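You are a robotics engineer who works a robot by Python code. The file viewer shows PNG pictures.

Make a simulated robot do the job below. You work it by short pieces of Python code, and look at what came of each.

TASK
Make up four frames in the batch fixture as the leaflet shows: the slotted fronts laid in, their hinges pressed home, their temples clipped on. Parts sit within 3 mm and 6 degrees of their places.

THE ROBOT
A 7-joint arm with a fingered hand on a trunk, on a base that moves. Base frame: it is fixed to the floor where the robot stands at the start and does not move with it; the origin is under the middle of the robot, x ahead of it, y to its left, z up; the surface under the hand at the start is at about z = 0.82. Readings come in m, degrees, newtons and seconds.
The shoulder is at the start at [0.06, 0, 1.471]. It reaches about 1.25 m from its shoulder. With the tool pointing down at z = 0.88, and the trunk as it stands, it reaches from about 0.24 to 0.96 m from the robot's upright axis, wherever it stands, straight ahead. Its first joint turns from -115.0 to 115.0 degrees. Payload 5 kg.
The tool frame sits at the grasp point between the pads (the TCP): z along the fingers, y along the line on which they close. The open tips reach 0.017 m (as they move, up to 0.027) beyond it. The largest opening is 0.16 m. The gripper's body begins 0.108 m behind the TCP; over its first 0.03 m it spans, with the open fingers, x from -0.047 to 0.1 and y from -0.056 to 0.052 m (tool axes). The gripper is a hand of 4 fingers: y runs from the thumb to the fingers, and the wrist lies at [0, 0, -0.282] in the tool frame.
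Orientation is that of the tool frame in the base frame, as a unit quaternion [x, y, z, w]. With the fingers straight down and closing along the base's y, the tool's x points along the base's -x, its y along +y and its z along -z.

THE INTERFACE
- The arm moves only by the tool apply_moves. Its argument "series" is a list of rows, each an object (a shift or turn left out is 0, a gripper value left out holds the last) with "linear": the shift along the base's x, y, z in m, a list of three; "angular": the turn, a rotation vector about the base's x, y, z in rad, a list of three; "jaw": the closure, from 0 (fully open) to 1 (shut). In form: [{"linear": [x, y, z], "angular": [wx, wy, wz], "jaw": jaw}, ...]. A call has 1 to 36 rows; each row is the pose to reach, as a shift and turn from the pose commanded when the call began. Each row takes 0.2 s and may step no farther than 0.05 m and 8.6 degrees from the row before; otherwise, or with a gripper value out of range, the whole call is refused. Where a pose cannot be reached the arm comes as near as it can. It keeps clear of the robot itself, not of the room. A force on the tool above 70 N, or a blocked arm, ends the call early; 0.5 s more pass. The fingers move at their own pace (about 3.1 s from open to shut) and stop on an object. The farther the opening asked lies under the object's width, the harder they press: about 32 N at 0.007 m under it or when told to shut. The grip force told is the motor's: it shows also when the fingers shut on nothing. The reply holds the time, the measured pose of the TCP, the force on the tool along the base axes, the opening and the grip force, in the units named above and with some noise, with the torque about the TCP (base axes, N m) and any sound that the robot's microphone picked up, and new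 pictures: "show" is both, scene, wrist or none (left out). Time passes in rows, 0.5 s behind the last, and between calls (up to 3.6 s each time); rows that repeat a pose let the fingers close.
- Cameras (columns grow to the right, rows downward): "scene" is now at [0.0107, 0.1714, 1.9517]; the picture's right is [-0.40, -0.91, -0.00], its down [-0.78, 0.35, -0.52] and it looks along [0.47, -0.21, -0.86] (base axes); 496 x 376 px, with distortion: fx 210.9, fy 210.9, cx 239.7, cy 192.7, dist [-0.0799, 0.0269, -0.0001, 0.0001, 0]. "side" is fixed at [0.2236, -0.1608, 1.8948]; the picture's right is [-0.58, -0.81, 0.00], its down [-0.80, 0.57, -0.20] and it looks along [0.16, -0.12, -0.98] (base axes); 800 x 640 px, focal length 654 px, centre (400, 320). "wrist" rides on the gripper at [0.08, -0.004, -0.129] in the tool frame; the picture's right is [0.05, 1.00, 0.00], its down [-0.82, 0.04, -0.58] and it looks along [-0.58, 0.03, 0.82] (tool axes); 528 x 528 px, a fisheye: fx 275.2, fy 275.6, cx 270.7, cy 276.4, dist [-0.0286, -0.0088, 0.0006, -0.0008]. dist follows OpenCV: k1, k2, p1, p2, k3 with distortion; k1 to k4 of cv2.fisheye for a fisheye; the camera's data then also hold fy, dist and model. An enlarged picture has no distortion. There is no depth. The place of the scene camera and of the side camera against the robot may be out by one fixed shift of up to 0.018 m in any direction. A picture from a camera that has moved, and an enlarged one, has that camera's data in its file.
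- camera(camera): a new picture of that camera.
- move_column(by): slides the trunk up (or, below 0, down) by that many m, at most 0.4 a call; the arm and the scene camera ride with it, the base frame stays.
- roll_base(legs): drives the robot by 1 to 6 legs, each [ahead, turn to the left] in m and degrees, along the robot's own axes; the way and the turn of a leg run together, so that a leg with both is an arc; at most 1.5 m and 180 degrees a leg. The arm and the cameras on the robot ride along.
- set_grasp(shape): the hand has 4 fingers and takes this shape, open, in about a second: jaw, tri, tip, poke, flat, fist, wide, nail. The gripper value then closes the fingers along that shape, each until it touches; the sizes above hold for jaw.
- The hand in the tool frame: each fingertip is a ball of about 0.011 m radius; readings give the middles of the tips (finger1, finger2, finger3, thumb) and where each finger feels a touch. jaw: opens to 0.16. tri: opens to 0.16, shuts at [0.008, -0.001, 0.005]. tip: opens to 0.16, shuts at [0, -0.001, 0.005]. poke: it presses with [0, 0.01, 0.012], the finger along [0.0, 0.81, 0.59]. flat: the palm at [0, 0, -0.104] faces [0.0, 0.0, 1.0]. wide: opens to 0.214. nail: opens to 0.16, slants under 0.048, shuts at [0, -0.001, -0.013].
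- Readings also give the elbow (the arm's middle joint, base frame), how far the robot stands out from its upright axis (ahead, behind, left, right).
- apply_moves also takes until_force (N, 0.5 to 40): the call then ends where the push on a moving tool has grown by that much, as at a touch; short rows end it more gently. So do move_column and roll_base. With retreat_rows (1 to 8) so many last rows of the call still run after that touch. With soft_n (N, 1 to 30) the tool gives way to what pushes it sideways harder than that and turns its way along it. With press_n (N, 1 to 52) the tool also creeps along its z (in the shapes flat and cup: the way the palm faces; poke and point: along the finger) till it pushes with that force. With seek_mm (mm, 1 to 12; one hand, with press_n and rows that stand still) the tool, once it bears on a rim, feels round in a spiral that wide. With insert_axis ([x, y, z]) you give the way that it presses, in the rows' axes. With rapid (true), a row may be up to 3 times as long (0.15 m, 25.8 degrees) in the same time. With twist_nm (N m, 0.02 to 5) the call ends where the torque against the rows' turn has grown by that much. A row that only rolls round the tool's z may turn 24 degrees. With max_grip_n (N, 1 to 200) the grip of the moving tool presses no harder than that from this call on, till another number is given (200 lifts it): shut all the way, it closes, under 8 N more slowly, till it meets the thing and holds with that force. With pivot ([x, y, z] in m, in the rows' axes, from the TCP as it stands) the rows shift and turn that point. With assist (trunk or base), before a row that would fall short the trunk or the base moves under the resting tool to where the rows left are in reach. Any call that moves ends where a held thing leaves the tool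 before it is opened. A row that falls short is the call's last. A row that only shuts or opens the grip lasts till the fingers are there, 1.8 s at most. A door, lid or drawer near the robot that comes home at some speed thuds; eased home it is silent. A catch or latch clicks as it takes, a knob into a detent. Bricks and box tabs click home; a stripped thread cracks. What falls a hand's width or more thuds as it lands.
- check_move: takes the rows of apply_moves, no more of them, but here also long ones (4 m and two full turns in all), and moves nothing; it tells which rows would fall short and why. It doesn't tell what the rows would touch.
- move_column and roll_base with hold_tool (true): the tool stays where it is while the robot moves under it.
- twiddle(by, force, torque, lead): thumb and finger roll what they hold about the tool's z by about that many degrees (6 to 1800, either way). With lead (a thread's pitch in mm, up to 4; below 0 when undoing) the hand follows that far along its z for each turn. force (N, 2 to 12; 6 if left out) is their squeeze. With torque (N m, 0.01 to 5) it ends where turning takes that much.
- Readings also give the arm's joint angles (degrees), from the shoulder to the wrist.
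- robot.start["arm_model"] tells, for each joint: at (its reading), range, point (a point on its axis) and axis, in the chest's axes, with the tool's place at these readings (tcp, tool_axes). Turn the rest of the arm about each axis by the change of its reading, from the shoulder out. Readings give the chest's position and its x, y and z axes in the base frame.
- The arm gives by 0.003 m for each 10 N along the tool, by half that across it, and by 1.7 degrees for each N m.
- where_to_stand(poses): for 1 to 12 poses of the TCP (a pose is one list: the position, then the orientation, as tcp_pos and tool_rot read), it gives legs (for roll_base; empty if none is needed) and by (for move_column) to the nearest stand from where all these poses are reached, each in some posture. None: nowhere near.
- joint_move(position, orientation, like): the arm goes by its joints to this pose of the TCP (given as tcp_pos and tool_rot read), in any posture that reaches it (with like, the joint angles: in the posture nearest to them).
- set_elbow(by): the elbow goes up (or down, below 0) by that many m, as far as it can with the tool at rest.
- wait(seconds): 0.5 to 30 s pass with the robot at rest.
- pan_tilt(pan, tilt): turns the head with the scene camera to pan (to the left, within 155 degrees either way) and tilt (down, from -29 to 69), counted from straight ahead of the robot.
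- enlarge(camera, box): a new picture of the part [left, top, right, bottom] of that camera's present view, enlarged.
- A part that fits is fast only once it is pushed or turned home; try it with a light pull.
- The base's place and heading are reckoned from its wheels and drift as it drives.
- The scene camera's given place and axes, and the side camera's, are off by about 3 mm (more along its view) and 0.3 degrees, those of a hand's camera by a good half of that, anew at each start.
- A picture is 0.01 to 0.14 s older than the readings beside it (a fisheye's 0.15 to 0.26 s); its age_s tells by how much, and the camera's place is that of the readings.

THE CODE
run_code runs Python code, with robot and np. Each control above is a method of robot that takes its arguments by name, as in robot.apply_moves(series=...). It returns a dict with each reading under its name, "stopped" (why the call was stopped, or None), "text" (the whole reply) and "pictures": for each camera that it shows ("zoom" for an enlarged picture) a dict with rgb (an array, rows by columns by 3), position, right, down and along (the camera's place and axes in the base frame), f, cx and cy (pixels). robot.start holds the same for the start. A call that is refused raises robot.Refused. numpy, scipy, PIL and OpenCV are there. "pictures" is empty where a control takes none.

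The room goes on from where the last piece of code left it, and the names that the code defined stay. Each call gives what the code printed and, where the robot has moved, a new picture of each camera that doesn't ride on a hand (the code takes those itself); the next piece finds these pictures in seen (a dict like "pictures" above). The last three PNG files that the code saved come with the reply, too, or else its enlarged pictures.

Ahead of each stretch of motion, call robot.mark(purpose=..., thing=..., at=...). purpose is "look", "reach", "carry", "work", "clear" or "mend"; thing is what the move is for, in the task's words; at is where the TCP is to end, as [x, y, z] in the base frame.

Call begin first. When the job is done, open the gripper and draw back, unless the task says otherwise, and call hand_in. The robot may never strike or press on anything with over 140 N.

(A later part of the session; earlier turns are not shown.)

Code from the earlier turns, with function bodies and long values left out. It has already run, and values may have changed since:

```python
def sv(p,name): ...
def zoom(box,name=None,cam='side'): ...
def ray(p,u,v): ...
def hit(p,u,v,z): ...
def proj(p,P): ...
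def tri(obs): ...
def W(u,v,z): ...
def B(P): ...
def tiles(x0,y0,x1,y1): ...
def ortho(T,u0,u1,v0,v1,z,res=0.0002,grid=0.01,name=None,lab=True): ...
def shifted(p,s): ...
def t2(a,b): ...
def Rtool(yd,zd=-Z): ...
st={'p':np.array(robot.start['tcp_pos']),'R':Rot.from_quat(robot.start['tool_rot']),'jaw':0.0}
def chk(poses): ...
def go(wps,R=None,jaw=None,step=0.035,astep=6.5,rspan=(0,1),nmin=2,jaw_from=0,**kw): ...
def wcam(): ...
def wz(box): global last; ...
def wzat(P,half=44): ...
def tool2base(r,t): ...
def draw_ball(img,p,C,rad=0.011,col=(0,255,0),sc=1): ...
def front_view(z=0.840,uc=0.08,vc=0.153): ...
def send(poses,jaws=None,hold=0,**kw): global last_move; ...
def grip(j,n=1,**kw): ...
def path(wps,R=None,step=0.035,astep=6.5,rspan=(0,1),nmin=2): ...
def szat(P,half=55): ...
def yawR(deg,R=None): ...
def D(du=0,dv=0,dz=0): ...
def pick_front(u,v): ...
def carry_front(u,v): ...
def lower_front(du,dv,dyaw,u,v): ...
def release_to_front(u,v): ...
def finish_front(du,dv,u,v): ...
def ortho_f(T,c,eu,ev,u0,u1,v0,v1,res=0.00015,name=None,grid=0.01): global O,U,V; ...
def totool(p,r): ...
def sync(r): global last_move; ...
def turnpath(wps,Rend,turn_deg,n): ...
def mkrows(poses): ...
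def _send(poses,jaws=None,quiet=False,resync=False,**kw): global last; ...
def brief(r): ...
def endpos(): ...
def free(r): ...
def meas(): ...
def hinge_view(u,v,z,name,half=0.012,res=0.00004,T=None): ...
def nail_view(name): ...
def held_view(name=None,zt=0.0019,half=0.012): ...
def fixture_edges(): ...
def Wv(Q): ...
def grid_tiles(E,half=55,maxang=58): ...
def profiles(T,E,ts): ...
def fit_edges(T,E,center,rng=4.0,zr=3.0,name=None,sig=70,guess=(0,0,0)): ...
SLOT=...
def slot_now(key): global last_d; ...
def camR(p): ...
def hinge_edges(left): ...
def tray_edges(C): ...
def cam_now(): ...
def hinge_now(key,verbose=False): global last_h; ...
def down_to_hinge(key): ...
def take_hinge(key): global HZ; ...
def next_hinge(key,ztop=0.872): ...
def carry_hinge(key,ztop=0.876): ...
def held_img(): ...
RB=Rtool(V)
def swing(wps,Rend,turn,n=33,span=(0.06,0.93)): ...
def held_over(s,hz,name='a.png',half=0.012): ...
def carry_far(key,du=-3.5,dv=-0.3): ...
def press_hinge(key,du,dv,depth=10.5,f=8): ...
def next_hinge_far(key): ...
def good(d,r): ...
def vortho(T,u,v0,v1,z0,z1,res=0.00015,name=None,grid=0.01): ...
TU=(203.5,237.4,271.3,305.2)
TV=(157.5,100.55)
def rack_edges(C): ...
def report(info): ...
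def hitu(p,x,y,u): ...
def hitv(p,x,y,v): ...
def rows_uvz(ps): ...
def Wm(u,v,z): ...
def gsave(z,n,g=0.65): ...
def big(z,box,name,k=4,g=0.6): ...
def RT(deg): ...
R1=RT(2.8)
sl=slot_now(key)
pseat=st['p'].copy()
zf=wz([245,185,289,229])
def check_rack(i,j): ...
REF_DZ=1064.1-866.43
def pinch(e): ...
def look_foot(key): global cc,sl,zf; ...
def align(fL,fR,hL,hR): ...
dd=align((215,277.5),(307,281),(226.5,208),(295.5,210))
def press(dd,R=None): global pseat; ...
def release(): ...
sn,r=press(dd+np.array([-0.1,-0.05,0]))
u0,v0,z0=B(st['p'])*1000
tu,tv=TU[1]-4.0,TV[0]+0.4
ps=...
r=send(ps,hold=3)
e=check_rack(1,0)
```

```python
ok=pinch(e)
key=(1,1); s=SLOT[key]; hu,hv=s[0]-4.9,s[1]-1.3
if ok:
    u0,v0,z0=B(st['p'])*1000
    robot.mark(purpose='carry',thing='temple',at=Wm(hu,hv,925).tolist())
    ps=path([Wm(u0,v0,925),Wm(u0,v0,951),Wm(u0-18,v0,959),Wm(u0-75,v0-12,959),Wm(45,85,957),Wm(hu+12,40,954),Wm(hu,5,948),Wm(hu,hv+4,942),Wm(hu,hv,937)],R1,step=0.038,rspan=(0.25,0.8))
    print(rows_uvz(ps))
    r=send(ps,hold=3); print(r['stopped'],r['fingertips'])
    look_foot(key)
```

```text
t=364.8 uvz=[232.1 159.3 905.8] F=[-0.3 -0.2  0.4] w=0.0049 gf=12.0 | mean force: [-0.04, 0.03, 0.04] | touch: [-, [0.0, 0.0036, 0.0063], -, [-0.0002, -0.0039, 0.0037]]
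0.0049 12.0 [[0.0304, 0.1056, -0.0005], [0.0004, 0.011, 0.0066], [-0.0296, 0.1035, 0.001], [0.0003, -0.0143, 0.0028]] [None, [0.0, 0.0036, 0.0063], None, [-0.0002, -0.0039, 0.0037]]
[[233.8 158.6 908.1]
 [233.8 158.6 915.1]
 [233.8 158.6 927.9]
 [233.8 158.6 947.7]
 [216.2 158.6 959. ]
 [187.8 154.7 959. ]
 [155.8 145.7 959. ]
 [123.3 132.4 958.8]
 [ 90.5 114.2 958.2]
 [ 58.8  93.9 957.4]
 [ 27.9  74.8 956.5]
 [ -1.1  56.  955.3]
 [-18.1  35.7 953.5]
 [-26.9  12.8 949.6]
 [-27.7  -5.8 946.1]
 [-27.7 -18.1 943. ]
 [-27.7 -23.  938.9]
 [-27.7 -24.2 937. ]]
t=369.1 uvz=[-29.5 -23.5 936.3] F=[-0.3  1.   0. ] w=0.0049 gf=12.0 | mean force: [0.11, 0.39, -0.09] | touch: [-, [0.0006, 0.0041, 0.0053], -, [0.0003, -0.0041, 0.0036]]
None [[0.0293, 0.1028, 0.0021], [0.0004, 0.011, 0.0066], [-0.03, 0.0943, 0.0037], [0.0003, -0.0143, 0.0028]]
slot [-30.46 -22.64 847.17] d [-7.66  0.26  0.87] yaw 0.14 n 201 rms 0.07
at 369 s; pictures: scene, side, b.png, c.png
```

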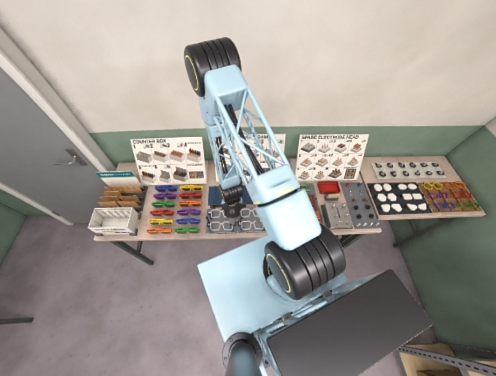

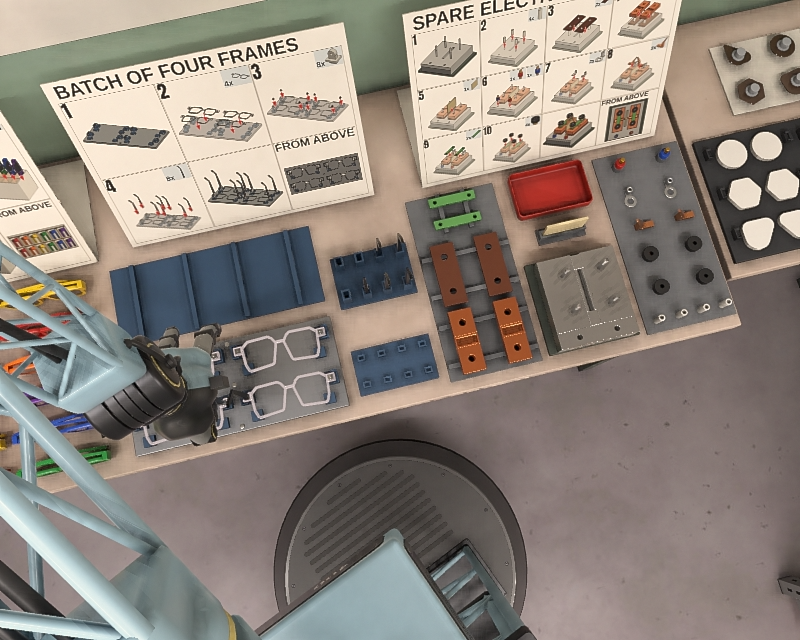

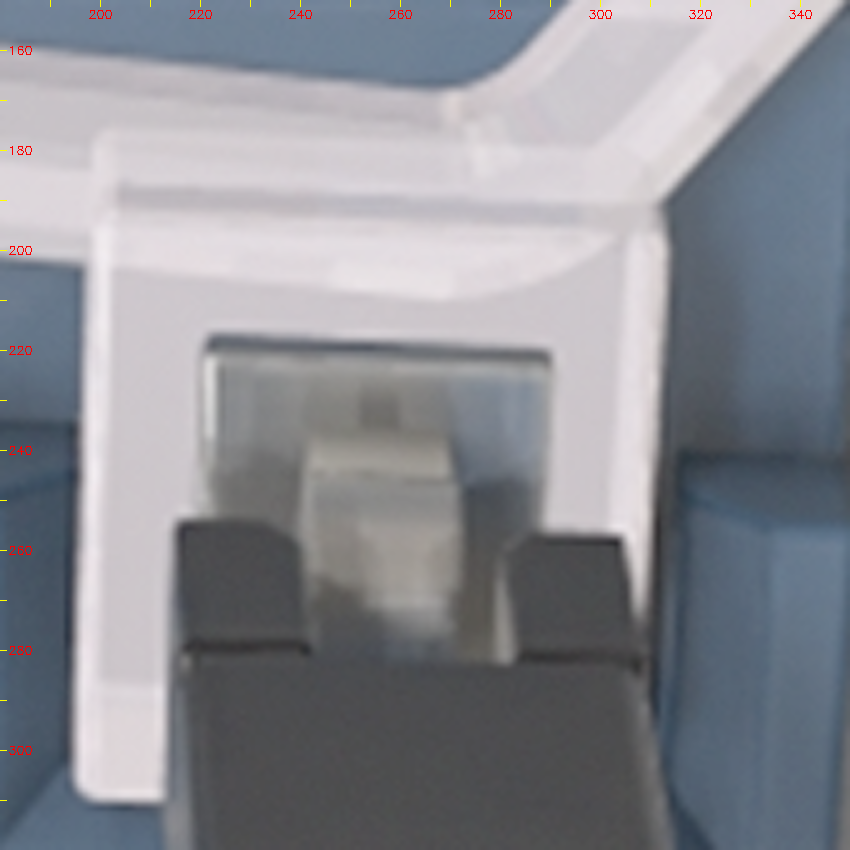

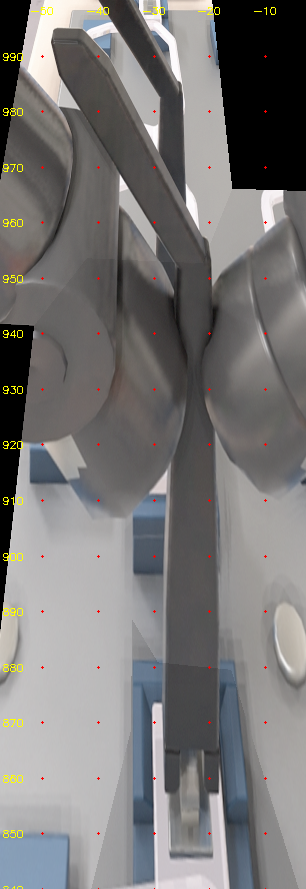

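```python
dd=align((216.5,280),(308,283),(221,220),(290.3,222.7))
if np.abs(dd[:2]).max()<1.8:
    sn,r=press(dd)
    if sn: release()
```

```text
foot [-30.69 -23.18 866.33] hinge [-29.74 -23.32 848.87] slot [-30.46 -22.64 847.17] move [  0.94  -0.14 -10.46]
t=371.8 uvz=[-27.6 -23.3 925.9] F=[-0.8 -0.3  7. ] w=0.0050 gf=11.6 | touch: [-, [-0.0001, 0.0037, 0.0051], -, [0.0003, -0.0041, 0.0043]] | heard: snap
None [-26.75865934 -24.33774158 924.53610503]
t=374.4 uvz=[-27.4 -24.4 924.8] F=[ 0.6  0.1 -0.2] w=0.0175 gf=0.1
True 0.0175
at 374 s; pictures: scene, side, b.png, c.png
```

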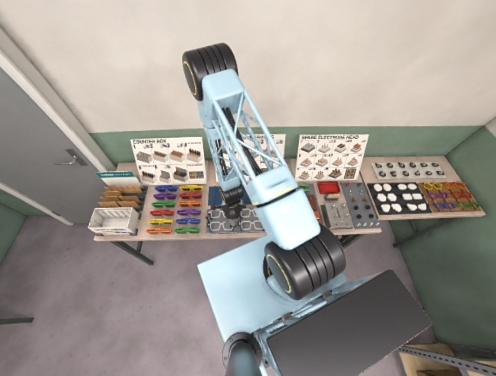

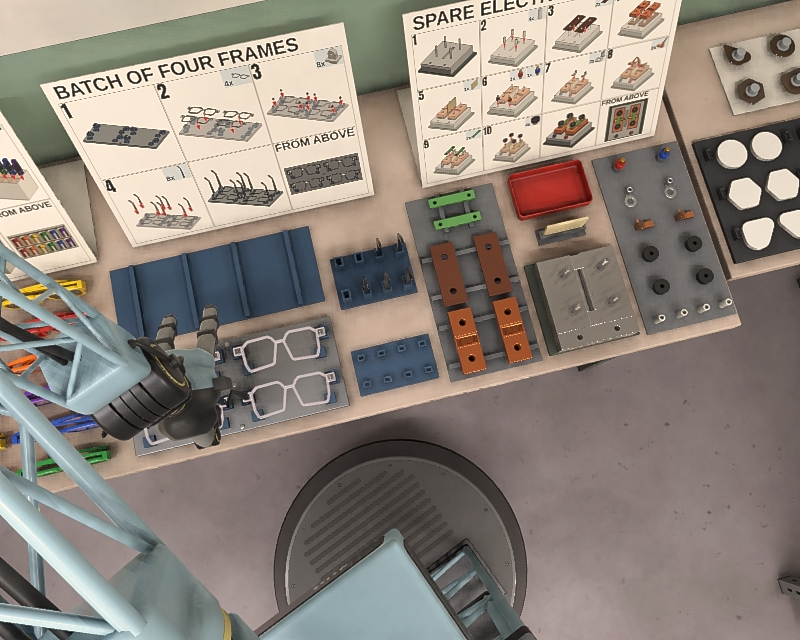

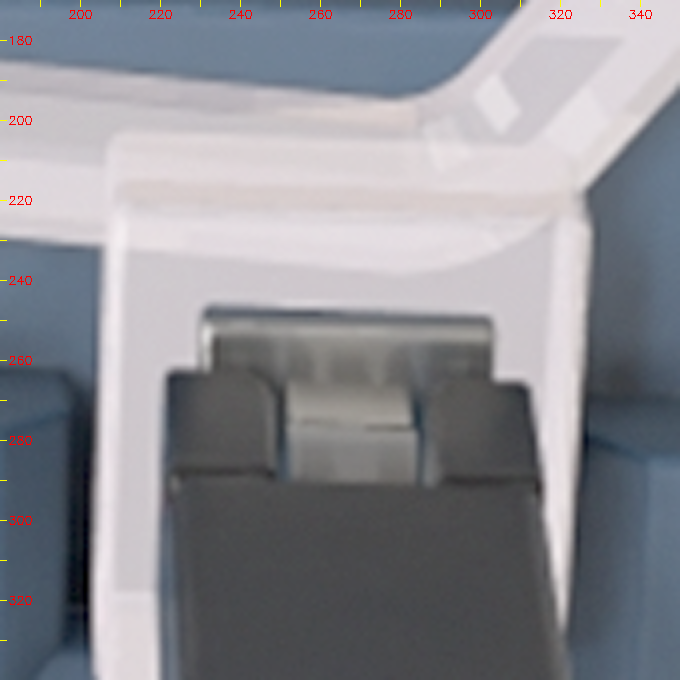

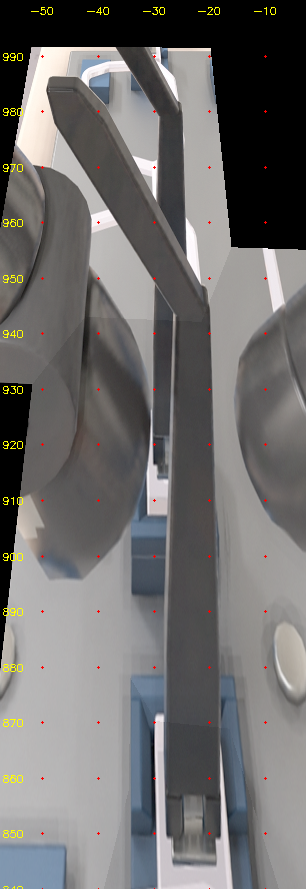

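```python
u0,v0,z0=B(st['p'])*1000
tu,tv=TU[1]-3.8,TV[1]+0.5
ps=path([Wm(u0-8,v0,z0),Wm(u0-26,v0,z0),Wm(u0-33,v0+22,z0),Wm(u0-30,45,z0),Wm(u0,76,923),Wm(90,98,915),Wm(170,tv,908),Wm(tu-30,tv,906.4),Wm(tu,tv,906)],RB,step=0.036,rspan=(0.15,0.6))
print(rows_uvz(ps))
```

```text
[[-28.5 -24.6 925.3]
 [-34.1 -24.6 925.3]
 [-45.6 -24.6 925.3]
 [-55.8 -21.6 925.3]
 [-59.7   0.6 925.3]
 [-58.7  25.6 925.3]
 [-54.7  51.3 925.2]
 [-31.   74.  923.3]
 [ -2.7  84.  921.3]
 [ 30.7  91.3 919.1]
 [ 65.9  96.  916.8]
 [ 99.   98.5 914.3]
 [129.5 100.1 911.4]
 [157.3 100.9 908.9]
 [181.3 101.1 907.3]
 [201.  101.1 906.5]
 [216.  101.1 906.2]
 [226.2 101.1 906. ]
 [231.9 101.1 906. ]
 [233.6 101.1 906. ]]
at 374 s; pictures: none, as the robot has not moved
```

```python
robot.mark(purpose='reach',thing='temple',at=Wm(tu,tv,906).tolist())
r=send(ps,hold=3); print(r['stopped'],free(r),r['fingertips'])
e=check_rack(1,1)
```

```text
t=379.1 uvz=[233.8 103.7 905.2] F=[ 0.1 -0.2 -0.1] w=0.0173 gf=0.0 | mean force: [0.35, -0.14, -0.29]
None True [[0.0298, 0.1247, -0.0146], [-0.0011, 0.0184, 0.0062], [-0.0299, 0.1246, -0.0144], [-0.0003, -0.0202, 0.0044]]
rack d [-5.03  1.46  0.11] n 175 rms 0.06 holder-pinch [ 0.18 -0.44] pinch z 905.3
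at 379 s; pictures: scene, side, c.png, a.png
```

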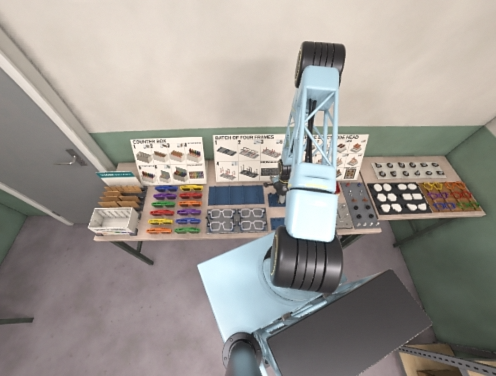

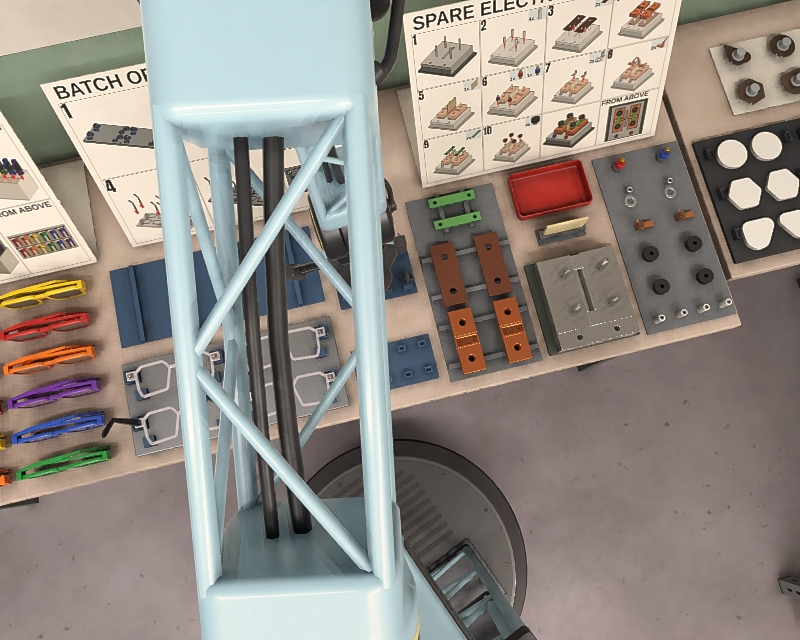

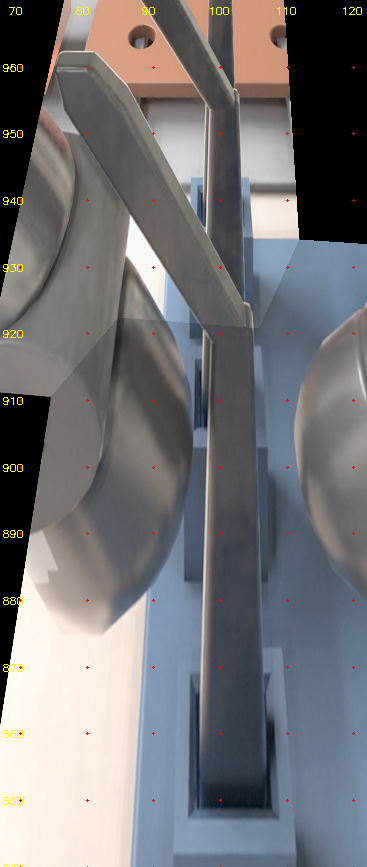

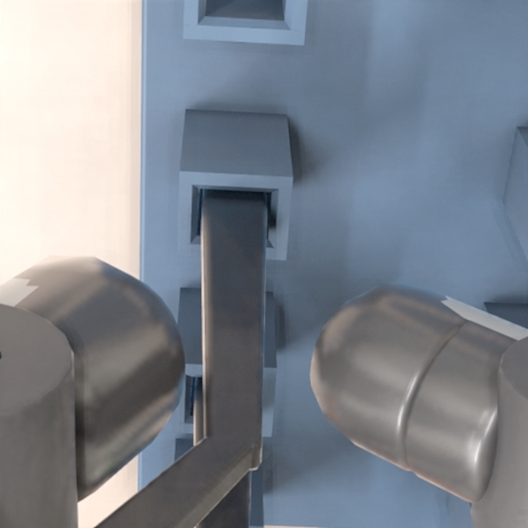

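```python
ok=pinch(e)
key=(1,3); s=SLOT[key]; hu,hv=s[0]-4.3,s[1]-1.2
if ok:
    u0,v0,z0=B(st['p'])*1000
    robot.mark(purpose='carry',thing='temple',at=Wm(hu,hv,925).tolist())
    ps=path([Wm(u0,v0,925),Wm(u0,v0,951),Wm(u0-18,v0-1,959),Wm(u0-48,v0-20,959),Wm(hu+14,30,955),Wm(hu+2,hv+12,946),Wm(hu,hv,937)],R1,step=0.032,rspan=(0.3,0.85))
    print(rows_uvz(ps))
    r=send(ps,hold=3); print(r['stopped'],r['fingertips'])
    look_foot(key)
```

```text
t=381.0 uvz=[232.8 102.9 906. ] F=[-0.5  0.8  0.4] w=0.0045 gf=12.1 | mean force: [-0.1, -0.27, -0.01] | touch: [-, [-0.0005, 0.0045, 0.0063], -, [0.0002, -0.0039, 0.0043]]
0.0045 12.1 [[0.0298, 0.103, 0.0013], [-0.0008, 0.012, 0.0061], [-0.0296, 0.1034, 0.0018], [0.0009, -0.0132, 0.0041]] [None, [-0.0005, 0.0045, 0.0063], None, [0.0002, -0.0039, 0.0043]]
[[233.2 100.5 908.7]
 [233.2 100.5 917.9]
 [233.2 100.5 935.1]
 [230.3 100.4 954.4]
 [202.5  94.8 959. ]
 [180.4  74.5 958.9]
 [166.3  47.3 956.9]
 [156.8  21.1 953.9]
 [150.4  -0.9 949.7]
 [147.3 -15.4 944.7]
 [146.1 -22.7 938.9]
 [145.8 -24.7 937. ]]
t=384.2 uvz=[144.5 -23.5 937.7] F=[-0.4  0.7  0.5] w=0.0044 gf=12.0 | mean force: [-0.28, 0.33, -0.34] | touch: [-, [0.0, 0.004, 0.0063], -, [-0.0004, -0.0042, 0.0037]]
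None [[0.0303, 0.094, 0.004], [-0.0008, 0.012, 0.0061], [-0.0299, 0.0939, 0.0034], [0.0009, -0.0132, 0.0041]]
slot [144.94 -22.83 846.88] d [-5.16  0.67  0.58] yaw 0.07 n 223 rms 0.11
at 384 s; pictures: scene, side, b.png, c.png
```

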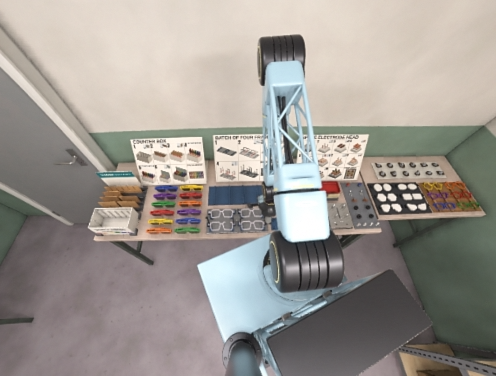

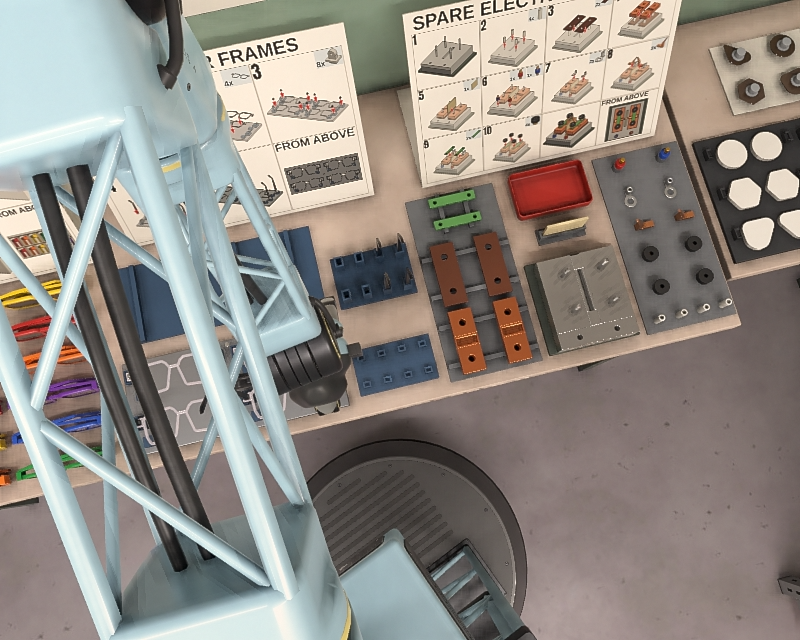

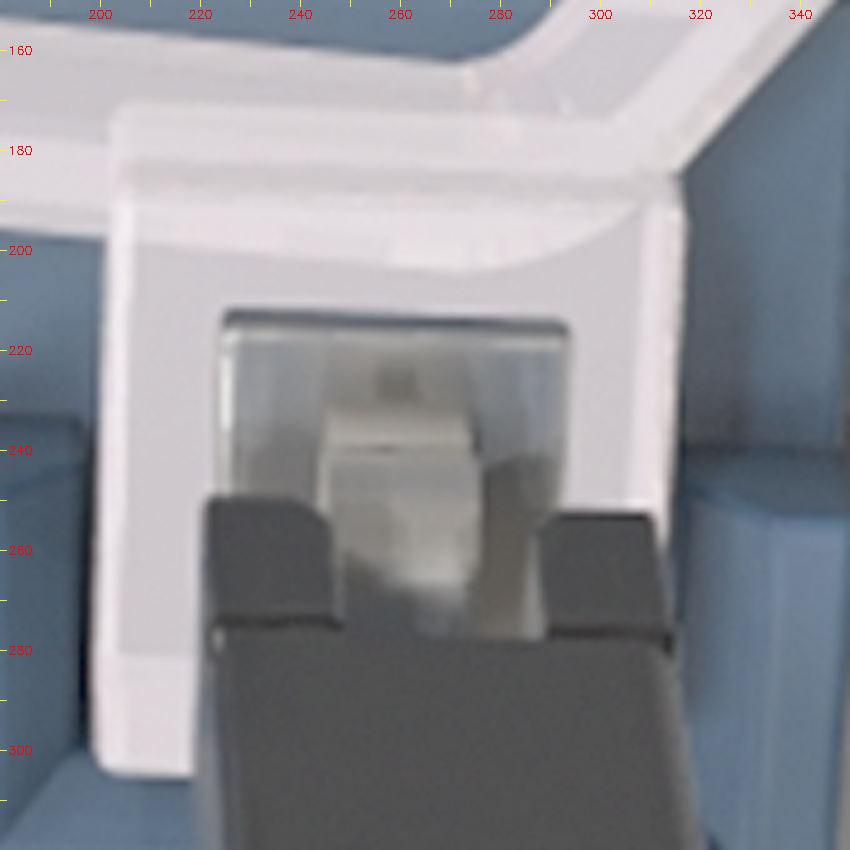

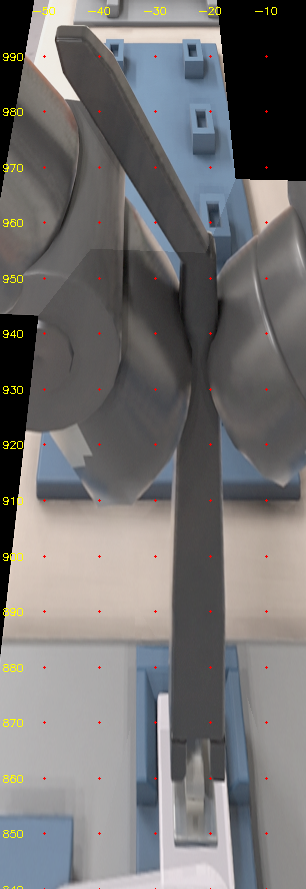

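```python
dd=align((222.5,275),(314.5,278),(224.5,215),(293.5,217.3))
if np.abs(dd[:2]).max()<1.8:
    sn,r=press(dd)
    if sn: release()
```

```text
foot [143.4  -22.19 867.13] hinge [144.75 -22.59 848.58] slot [144.94 -22.83 846.88] move [  1.35  -0.4  -11.55]
t=387.3 uvz=[146.2 -24.4 927.4] F=[ 0.4 -0.4  2.5] w=0.0045 gf=11.7 | touch: [-, [0.0003, 0.0041, 0.0066], -, [0.0004, -0.0036, 0.0032]] | heard: snap | stopped in row 12: the force on the tool changed by as much as was asked; the commanded pose now lies on the row's line, as far along as the tool got
stopped in row 12: the force on the tool changed by as much as was asked; the commanded pose now lies on the row's line, as far along as the tool got [146.20015246 -24.44351489 927.4       ]
t=389.0 uvz=[146.1 -24.8 927.5] F=[0.4 0.4 0.4] w=0.0161 gf=0.0
True 0.0161
at 389 s; pictures: scene, side, b.png, c.png
```

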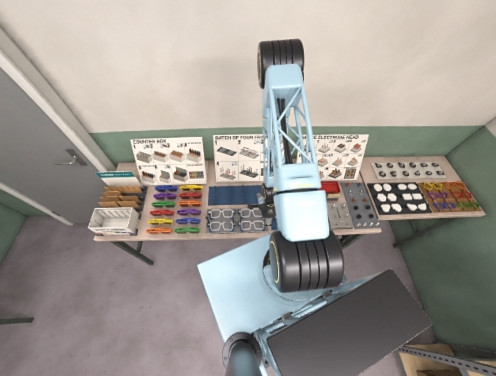

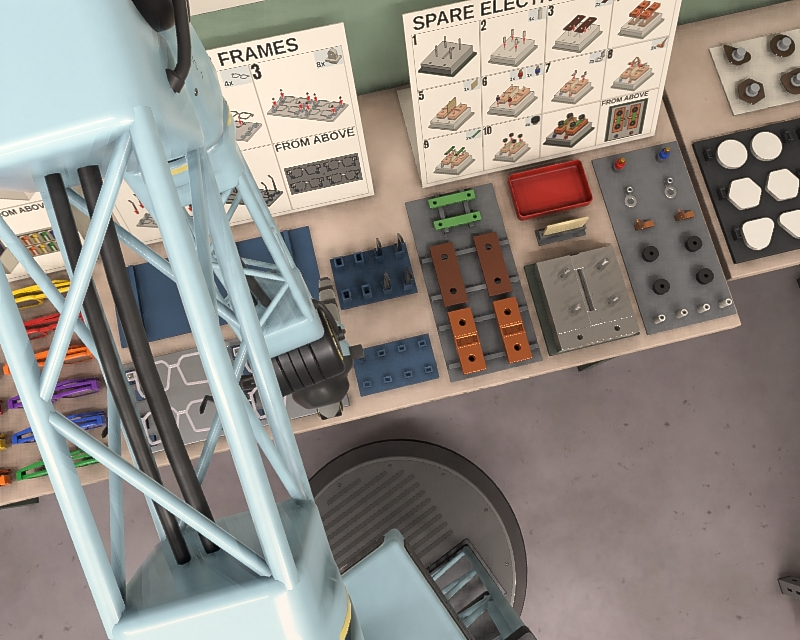

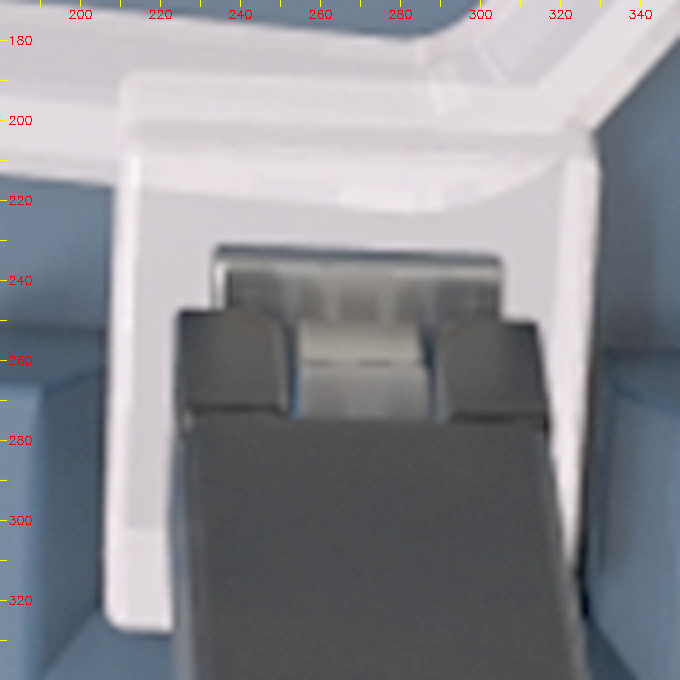

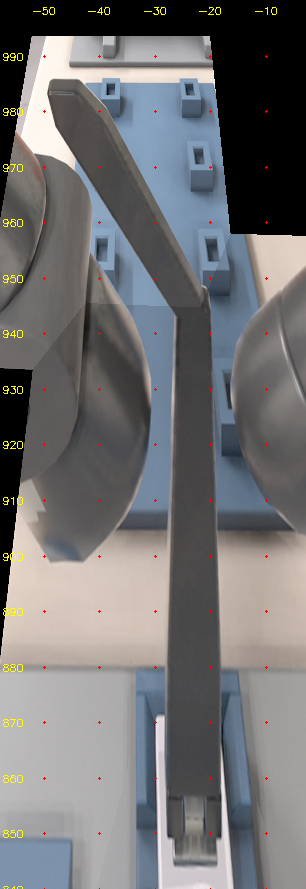

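```python
print(B(st['p'])*1000, np.degrees((st['R']*R1.inv()).as_rotvec()))
```

```text
[146.20015246 -24.74351489 928.2       ] [0. 0. 0.]
at 389 s; pictures: none, as the robot has not moved
```

```python
st['p']=Wm(147.15,-25.4,928.1)
u0,v0,z0=B(st['p'])*1000
tu,tv=TU[2]-3.7,TV[0]+0.8
ps=path([Wm(u0+8,v0,z0),Wm(u0+28,v0,z0),Wm(u0+42,v0+25,z0-1),Wm(198,80,917),Wm(208,140,910),Wm(tu-38,tv,906.8),Wm(tu,tv,906)],RB,step=0.034,rspan=(0.15,0.6))
print(rows_uvz(ps))
robot.mark(purpose='reach',thing='temple',at=Wm(tu,tv,906).tolist())
r=send(ps,hold=3); print(r['stopped'],free(r),r['fingertips'])
e=check_rack(2,0)
```

```text
[[149.5 -25.4 928.1]
 [157.7 -25.4 928.1]
 [172.8 -25.4 928.1]
 [185.4 -12.5 927.6]
 [191.6  13.6 926. ]
 [194.6  43.  922.2]
 [197.4  74.8 917.6]
 [201.2 107.4 913.9]
 [206.6 136.  910.6]
 [222.8 156.2 907.3]
 [241.5 158.3 906.4]
 [256.1 158.3 906.1]
 [264.9 158.3 906. ]
 [267.6 158.3 906. ]]
t=392.5 uvz=[268.2 159.9 905.5] F=[0.4 0.1 0.4] w=0.0166 gf=0.0 | mean force: [-0.66, 0.17, -0.07]
None True [[0.0292, 0.122, -0.0129], [0.0001, 0.0188, 0.0058], [-0.0304, 0.1216, -0.0132], [0.0006, -0.0204, 0.0036]]
rack d [-5.18  2.39  1.64] n 176 rms 0.05 holder-pinch [-0.51  0.64] pinch z 904.2
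at 393 s; pictures: scene, side, c.png, a.png
```

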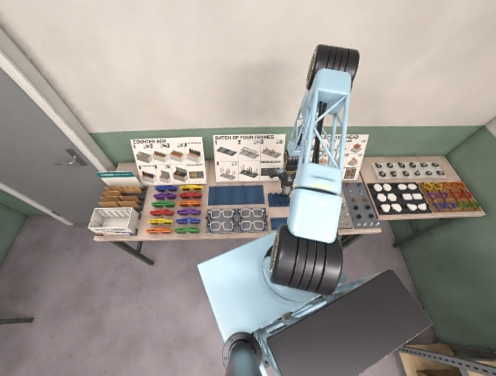

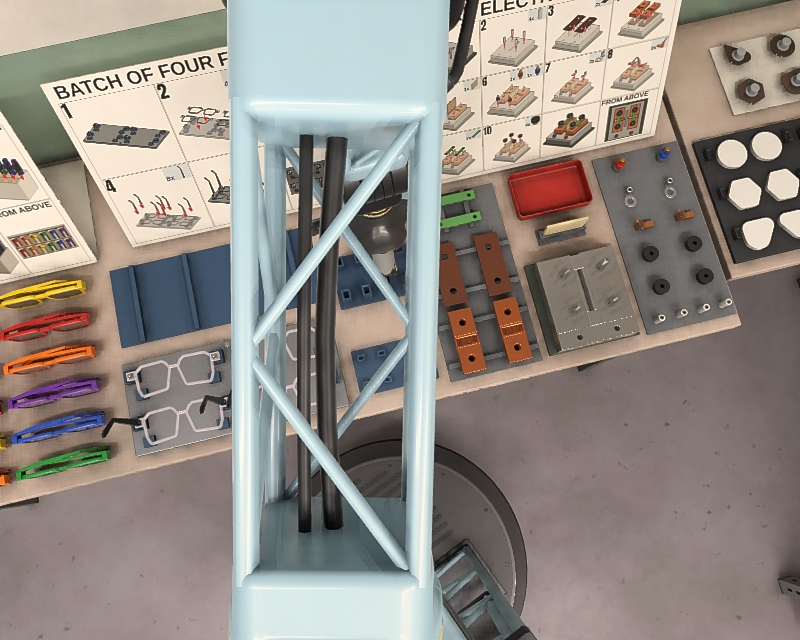

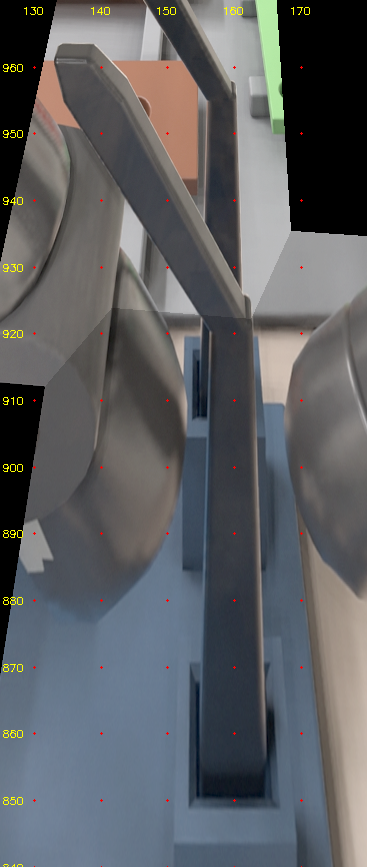

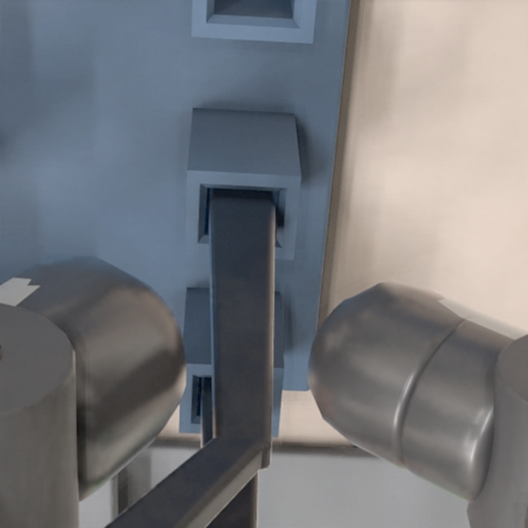

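```python
ok=pinch(np.array([-0.1,0.6]))
key=(0,0); s=SLOT[key]; hu,hv=s[0]-5.2,s[1]-1.3; print(s)
if ok:
    u0,v0,z0=B(st['p'])*1000
    robot.mark(purpose='carry',thing='temple',at=Wm(hu,hv,925).tolist())
    ps=path([Wm(u0,v0,925),Wm(u0,v0,951),Wm(u0-18,v0,959),Wm(u0-75,v0-8,959),Wm(20,105,957),Wm(hu+45,hv+17,952),Wm(hu+5,hv+2,943),Wm(hu,hv,937)],R1,step=0.04,rspan=(0.25,0.8))
    print(rows_uvz(ps)[:7])
    r=send(ps,hold=3); print(r['stopped'],r['fingertips'])
    look_foot(key)
```

```text
t=394.2 uvz=[265.9 159.  904.8] F=[ 0.3  0.1 -0.2] w=0.0056 gf=12.0 | mean force: [0.15, -0.24, 0.13] | touch: [-, [0.0001, 0.0042, 0.0064], -, [0.0, -0.0038, 0.0046]]
0.0056 12.0 [[0.0303, 0.1121, -0.0033], [-0.0005, 0.0105, 0.0063], [-0.03, 0.1069, -0.0012], [-0.0002, -0.0136, 0.0038]] [None, [0.0001, 0.0042, 0.0064], None, [0.0, -0.0038, 0.0046]]
(-157.6, 52.2)
[[266.9 158.8 907.9]
 [266.9 158.8 914.1]
 [266.9 158.8 925.5]
 [266.9 158.8 943.8]
 [256.5 158.8 957.7]
 [229.3 157.3 959. ]
 [198.  151.9 959. ]]
t=399.1 uvz=[-163.2   51.   936. ] F=[-0.3 -0.3  0.4] w=0.0055 gf=12.3 | mean force: [0.14, 0.05, -0.17] | touch: [-, [0.0001, 0.0042, 0.005], -, [0.0, -0.0042, 0.0044]]
None [[0.0303, 0.1058, -0.0005], [-0.0006, 0.0104, 0.0057], [-0.0295, 0.102, 0.0015], [-0.0002, -0.0136, 0.0038]]
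slot [-166.76   52.32  847.86] d [-9.16  0.12  1.56] yaw 0.03 n 173 rms 0.08
at 399 s; pictures: scene, side, b.png, c.png
```

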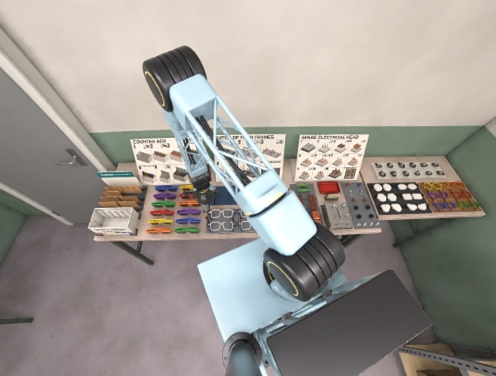

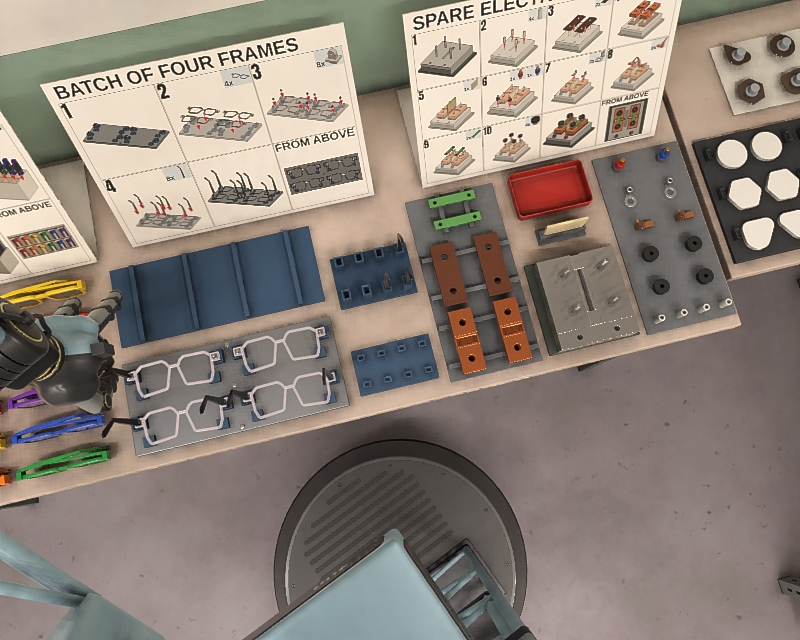

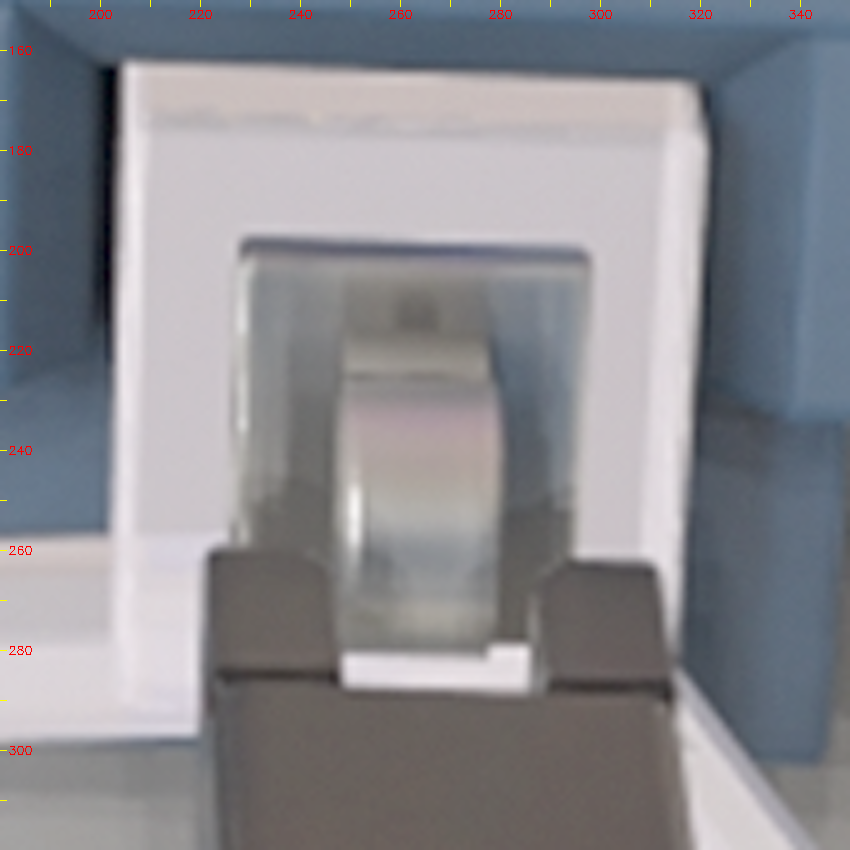

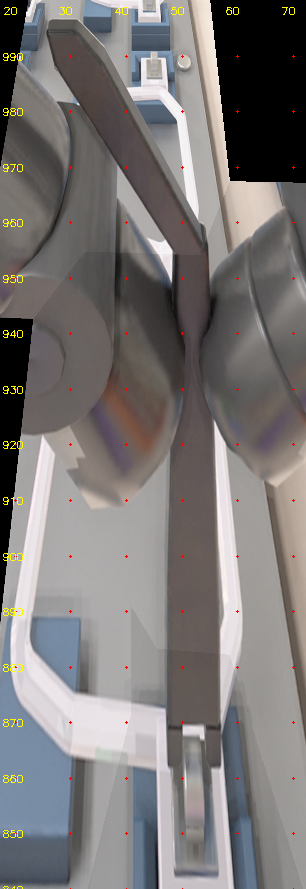

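```python
dd=align((223,285.5),(314.5,288.5),(228,200.5),(297.5,202.7))
zs=szat(Wm(s[0]-3,s[1],865),half=34); big(zs,(380,230,600,400),'a.png',5)
```

```text
foot [-165.52   52.41  866.73] hinge [-167.46   52.28  849.56] slot [-166.76   52.32  847.86] move [ -1.95  -0.14 -10.17]
at 399 s; pictures: a.png
```

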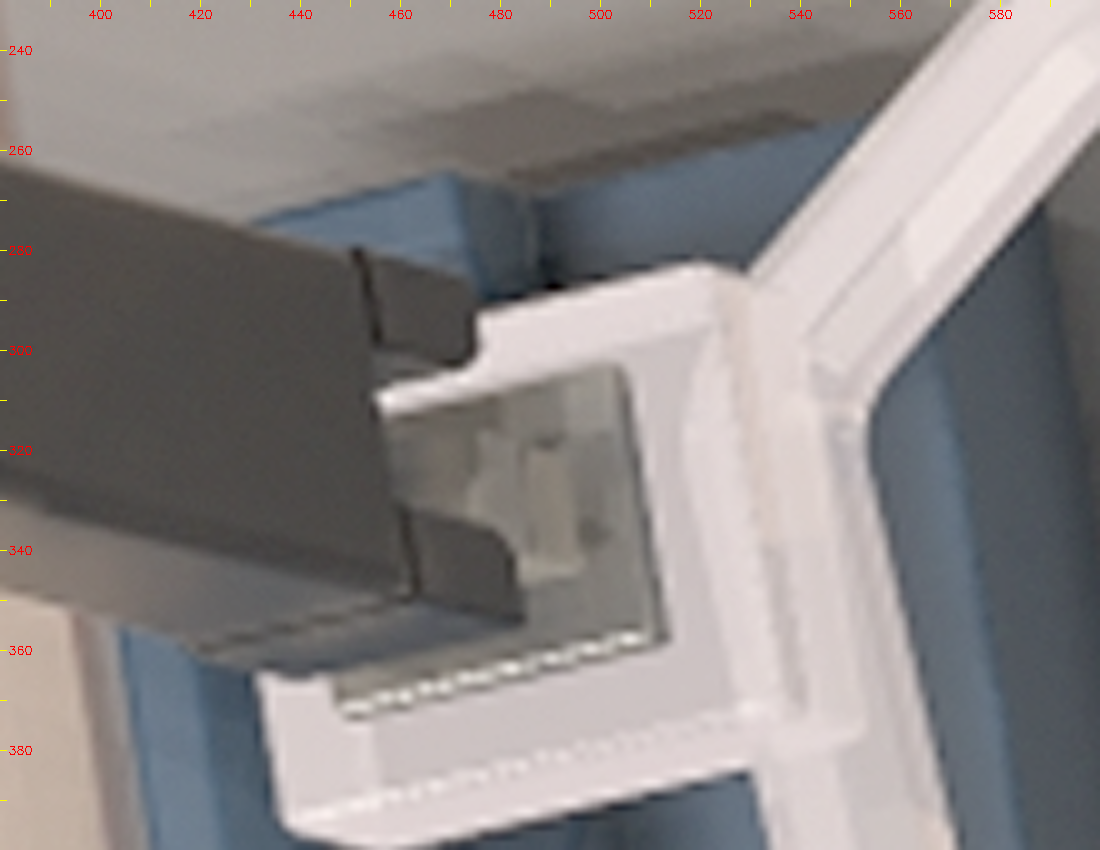

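```python
zfl=(sl[2]+1.7)/1000
hc=(B(hit(zf,228,200.5,zfl))+B(hit(zf,297.5,202.7,zfl)))*500+np.array([4.37,0,0])
fs=(B(hit(zs,512,356.5,zfl))+B(hit(zs,504,302.5,zfl)))*500
zs2=shifted(zs,D(*(hc+np.array([4.37,0,0])-fs)))
X,res=tri([(zf,223,285.5),(zs2,417.5,360.5)]); X=B(X)*1000
P2=B(hit(zs2,463,349.5,X[2]/1000))*1000; P3=B(hit(zs2,451,279.5,X[2]/1000))*1000; P4=B(hit(zf,314.5,288.5,X[2]/1000))*1000
ft=(X+P2+P3+P4)/4; d2=hc-ft+np.array([0,0,7.0]); print(ft,res,hc,d2)
if np.abs(d2-dd)[:2].max()<0.8:
    sn,r=press(d2)
    if sn: release()
```

```text
[-165.82423016   52.21664494  867.24196179] [0.17, 0.17] [-167.3941804    52.27572061  849.56319829] [ -1.56995024   0.05907567 -10.6787635 ]
t=401.8 uvz=[-165.7   52.1  925.6] F=[-0.7  0.5  3.5] w=0.0058 gf=11.8 | touch: [-, [0.0001, 0.0034, 0.0053], -, [-0.0004, -0.0045, 0.0037]] | heard: snap
None [-164.36995024   50.95907567  924.3212365 ]
t=403.9 uvz=[-164.7   52.   925. ] F=[-0.2 -0.7 -0.6] w=0.0159 gf=0.0
True 0.0159
at 404 s; pictures: scene, side, b.png, c.png
```

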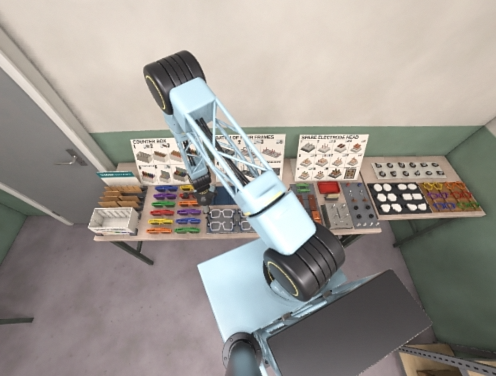

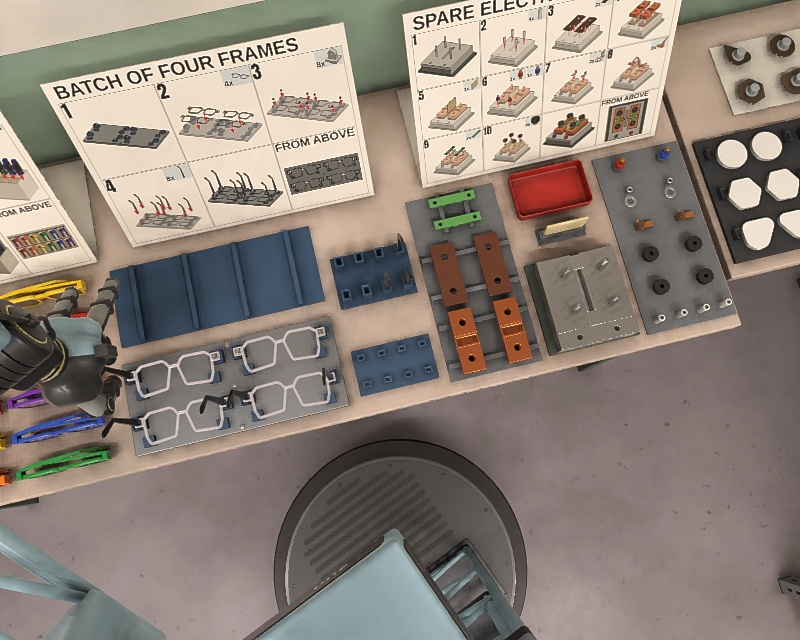

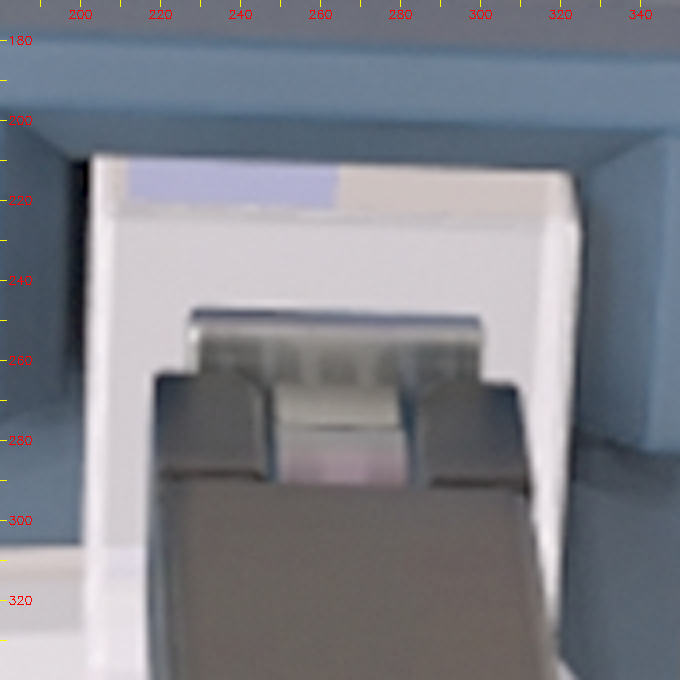

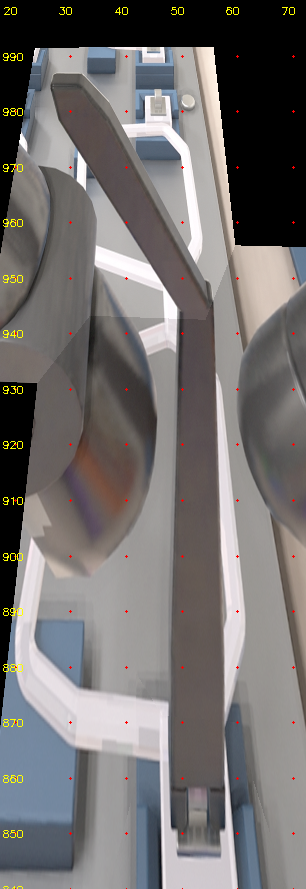

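```python
u0,v0,z0=B(st['p'])*1000
tu,tv=TU[2]-4.2,TV[1]+0.2
ps=path([Wm(u0+8,v0-0.3,z0),Wm(u0+32,v0-0.3,z0),Wm(u0+85,v0+10,z0),Wm(70,88,918),Wm(190,tv,909),Wm(tu-30,tv,906.6),Wm(tu,tv,906.3)],RB,step=0.04,rspan=(0.15,0.7))
robot.mark(purpose='reach',thing='temple',at=Wm(tu,tv,906.3).tolist())
r=send(ps,hold=3); print(r['stopped'],free(r),r['fingertips'])
e=check_rack(2,1)
```

```text
t=408.4 uvz=[265.  101.5 906.4] F=[-0.9 -0.6  0.2] w=0.0159 gf=0.0 | mean force: [-0.42, 0.14, 0.53]
None True [[0.0295, 0.1254, -0.0153], [0.0003, 0.0176, 0.0064], [-0.0298, 0.1239, -0.0146], [0.0, -0.0195, 0.0044]]
rack d [-5.11  2.66  0.7 ] n 207 rms 0.05 holder-pinch [0.59 0.51] pinch z 905.3
at 408 s; pictures: scene, side, c.png, a.png
```

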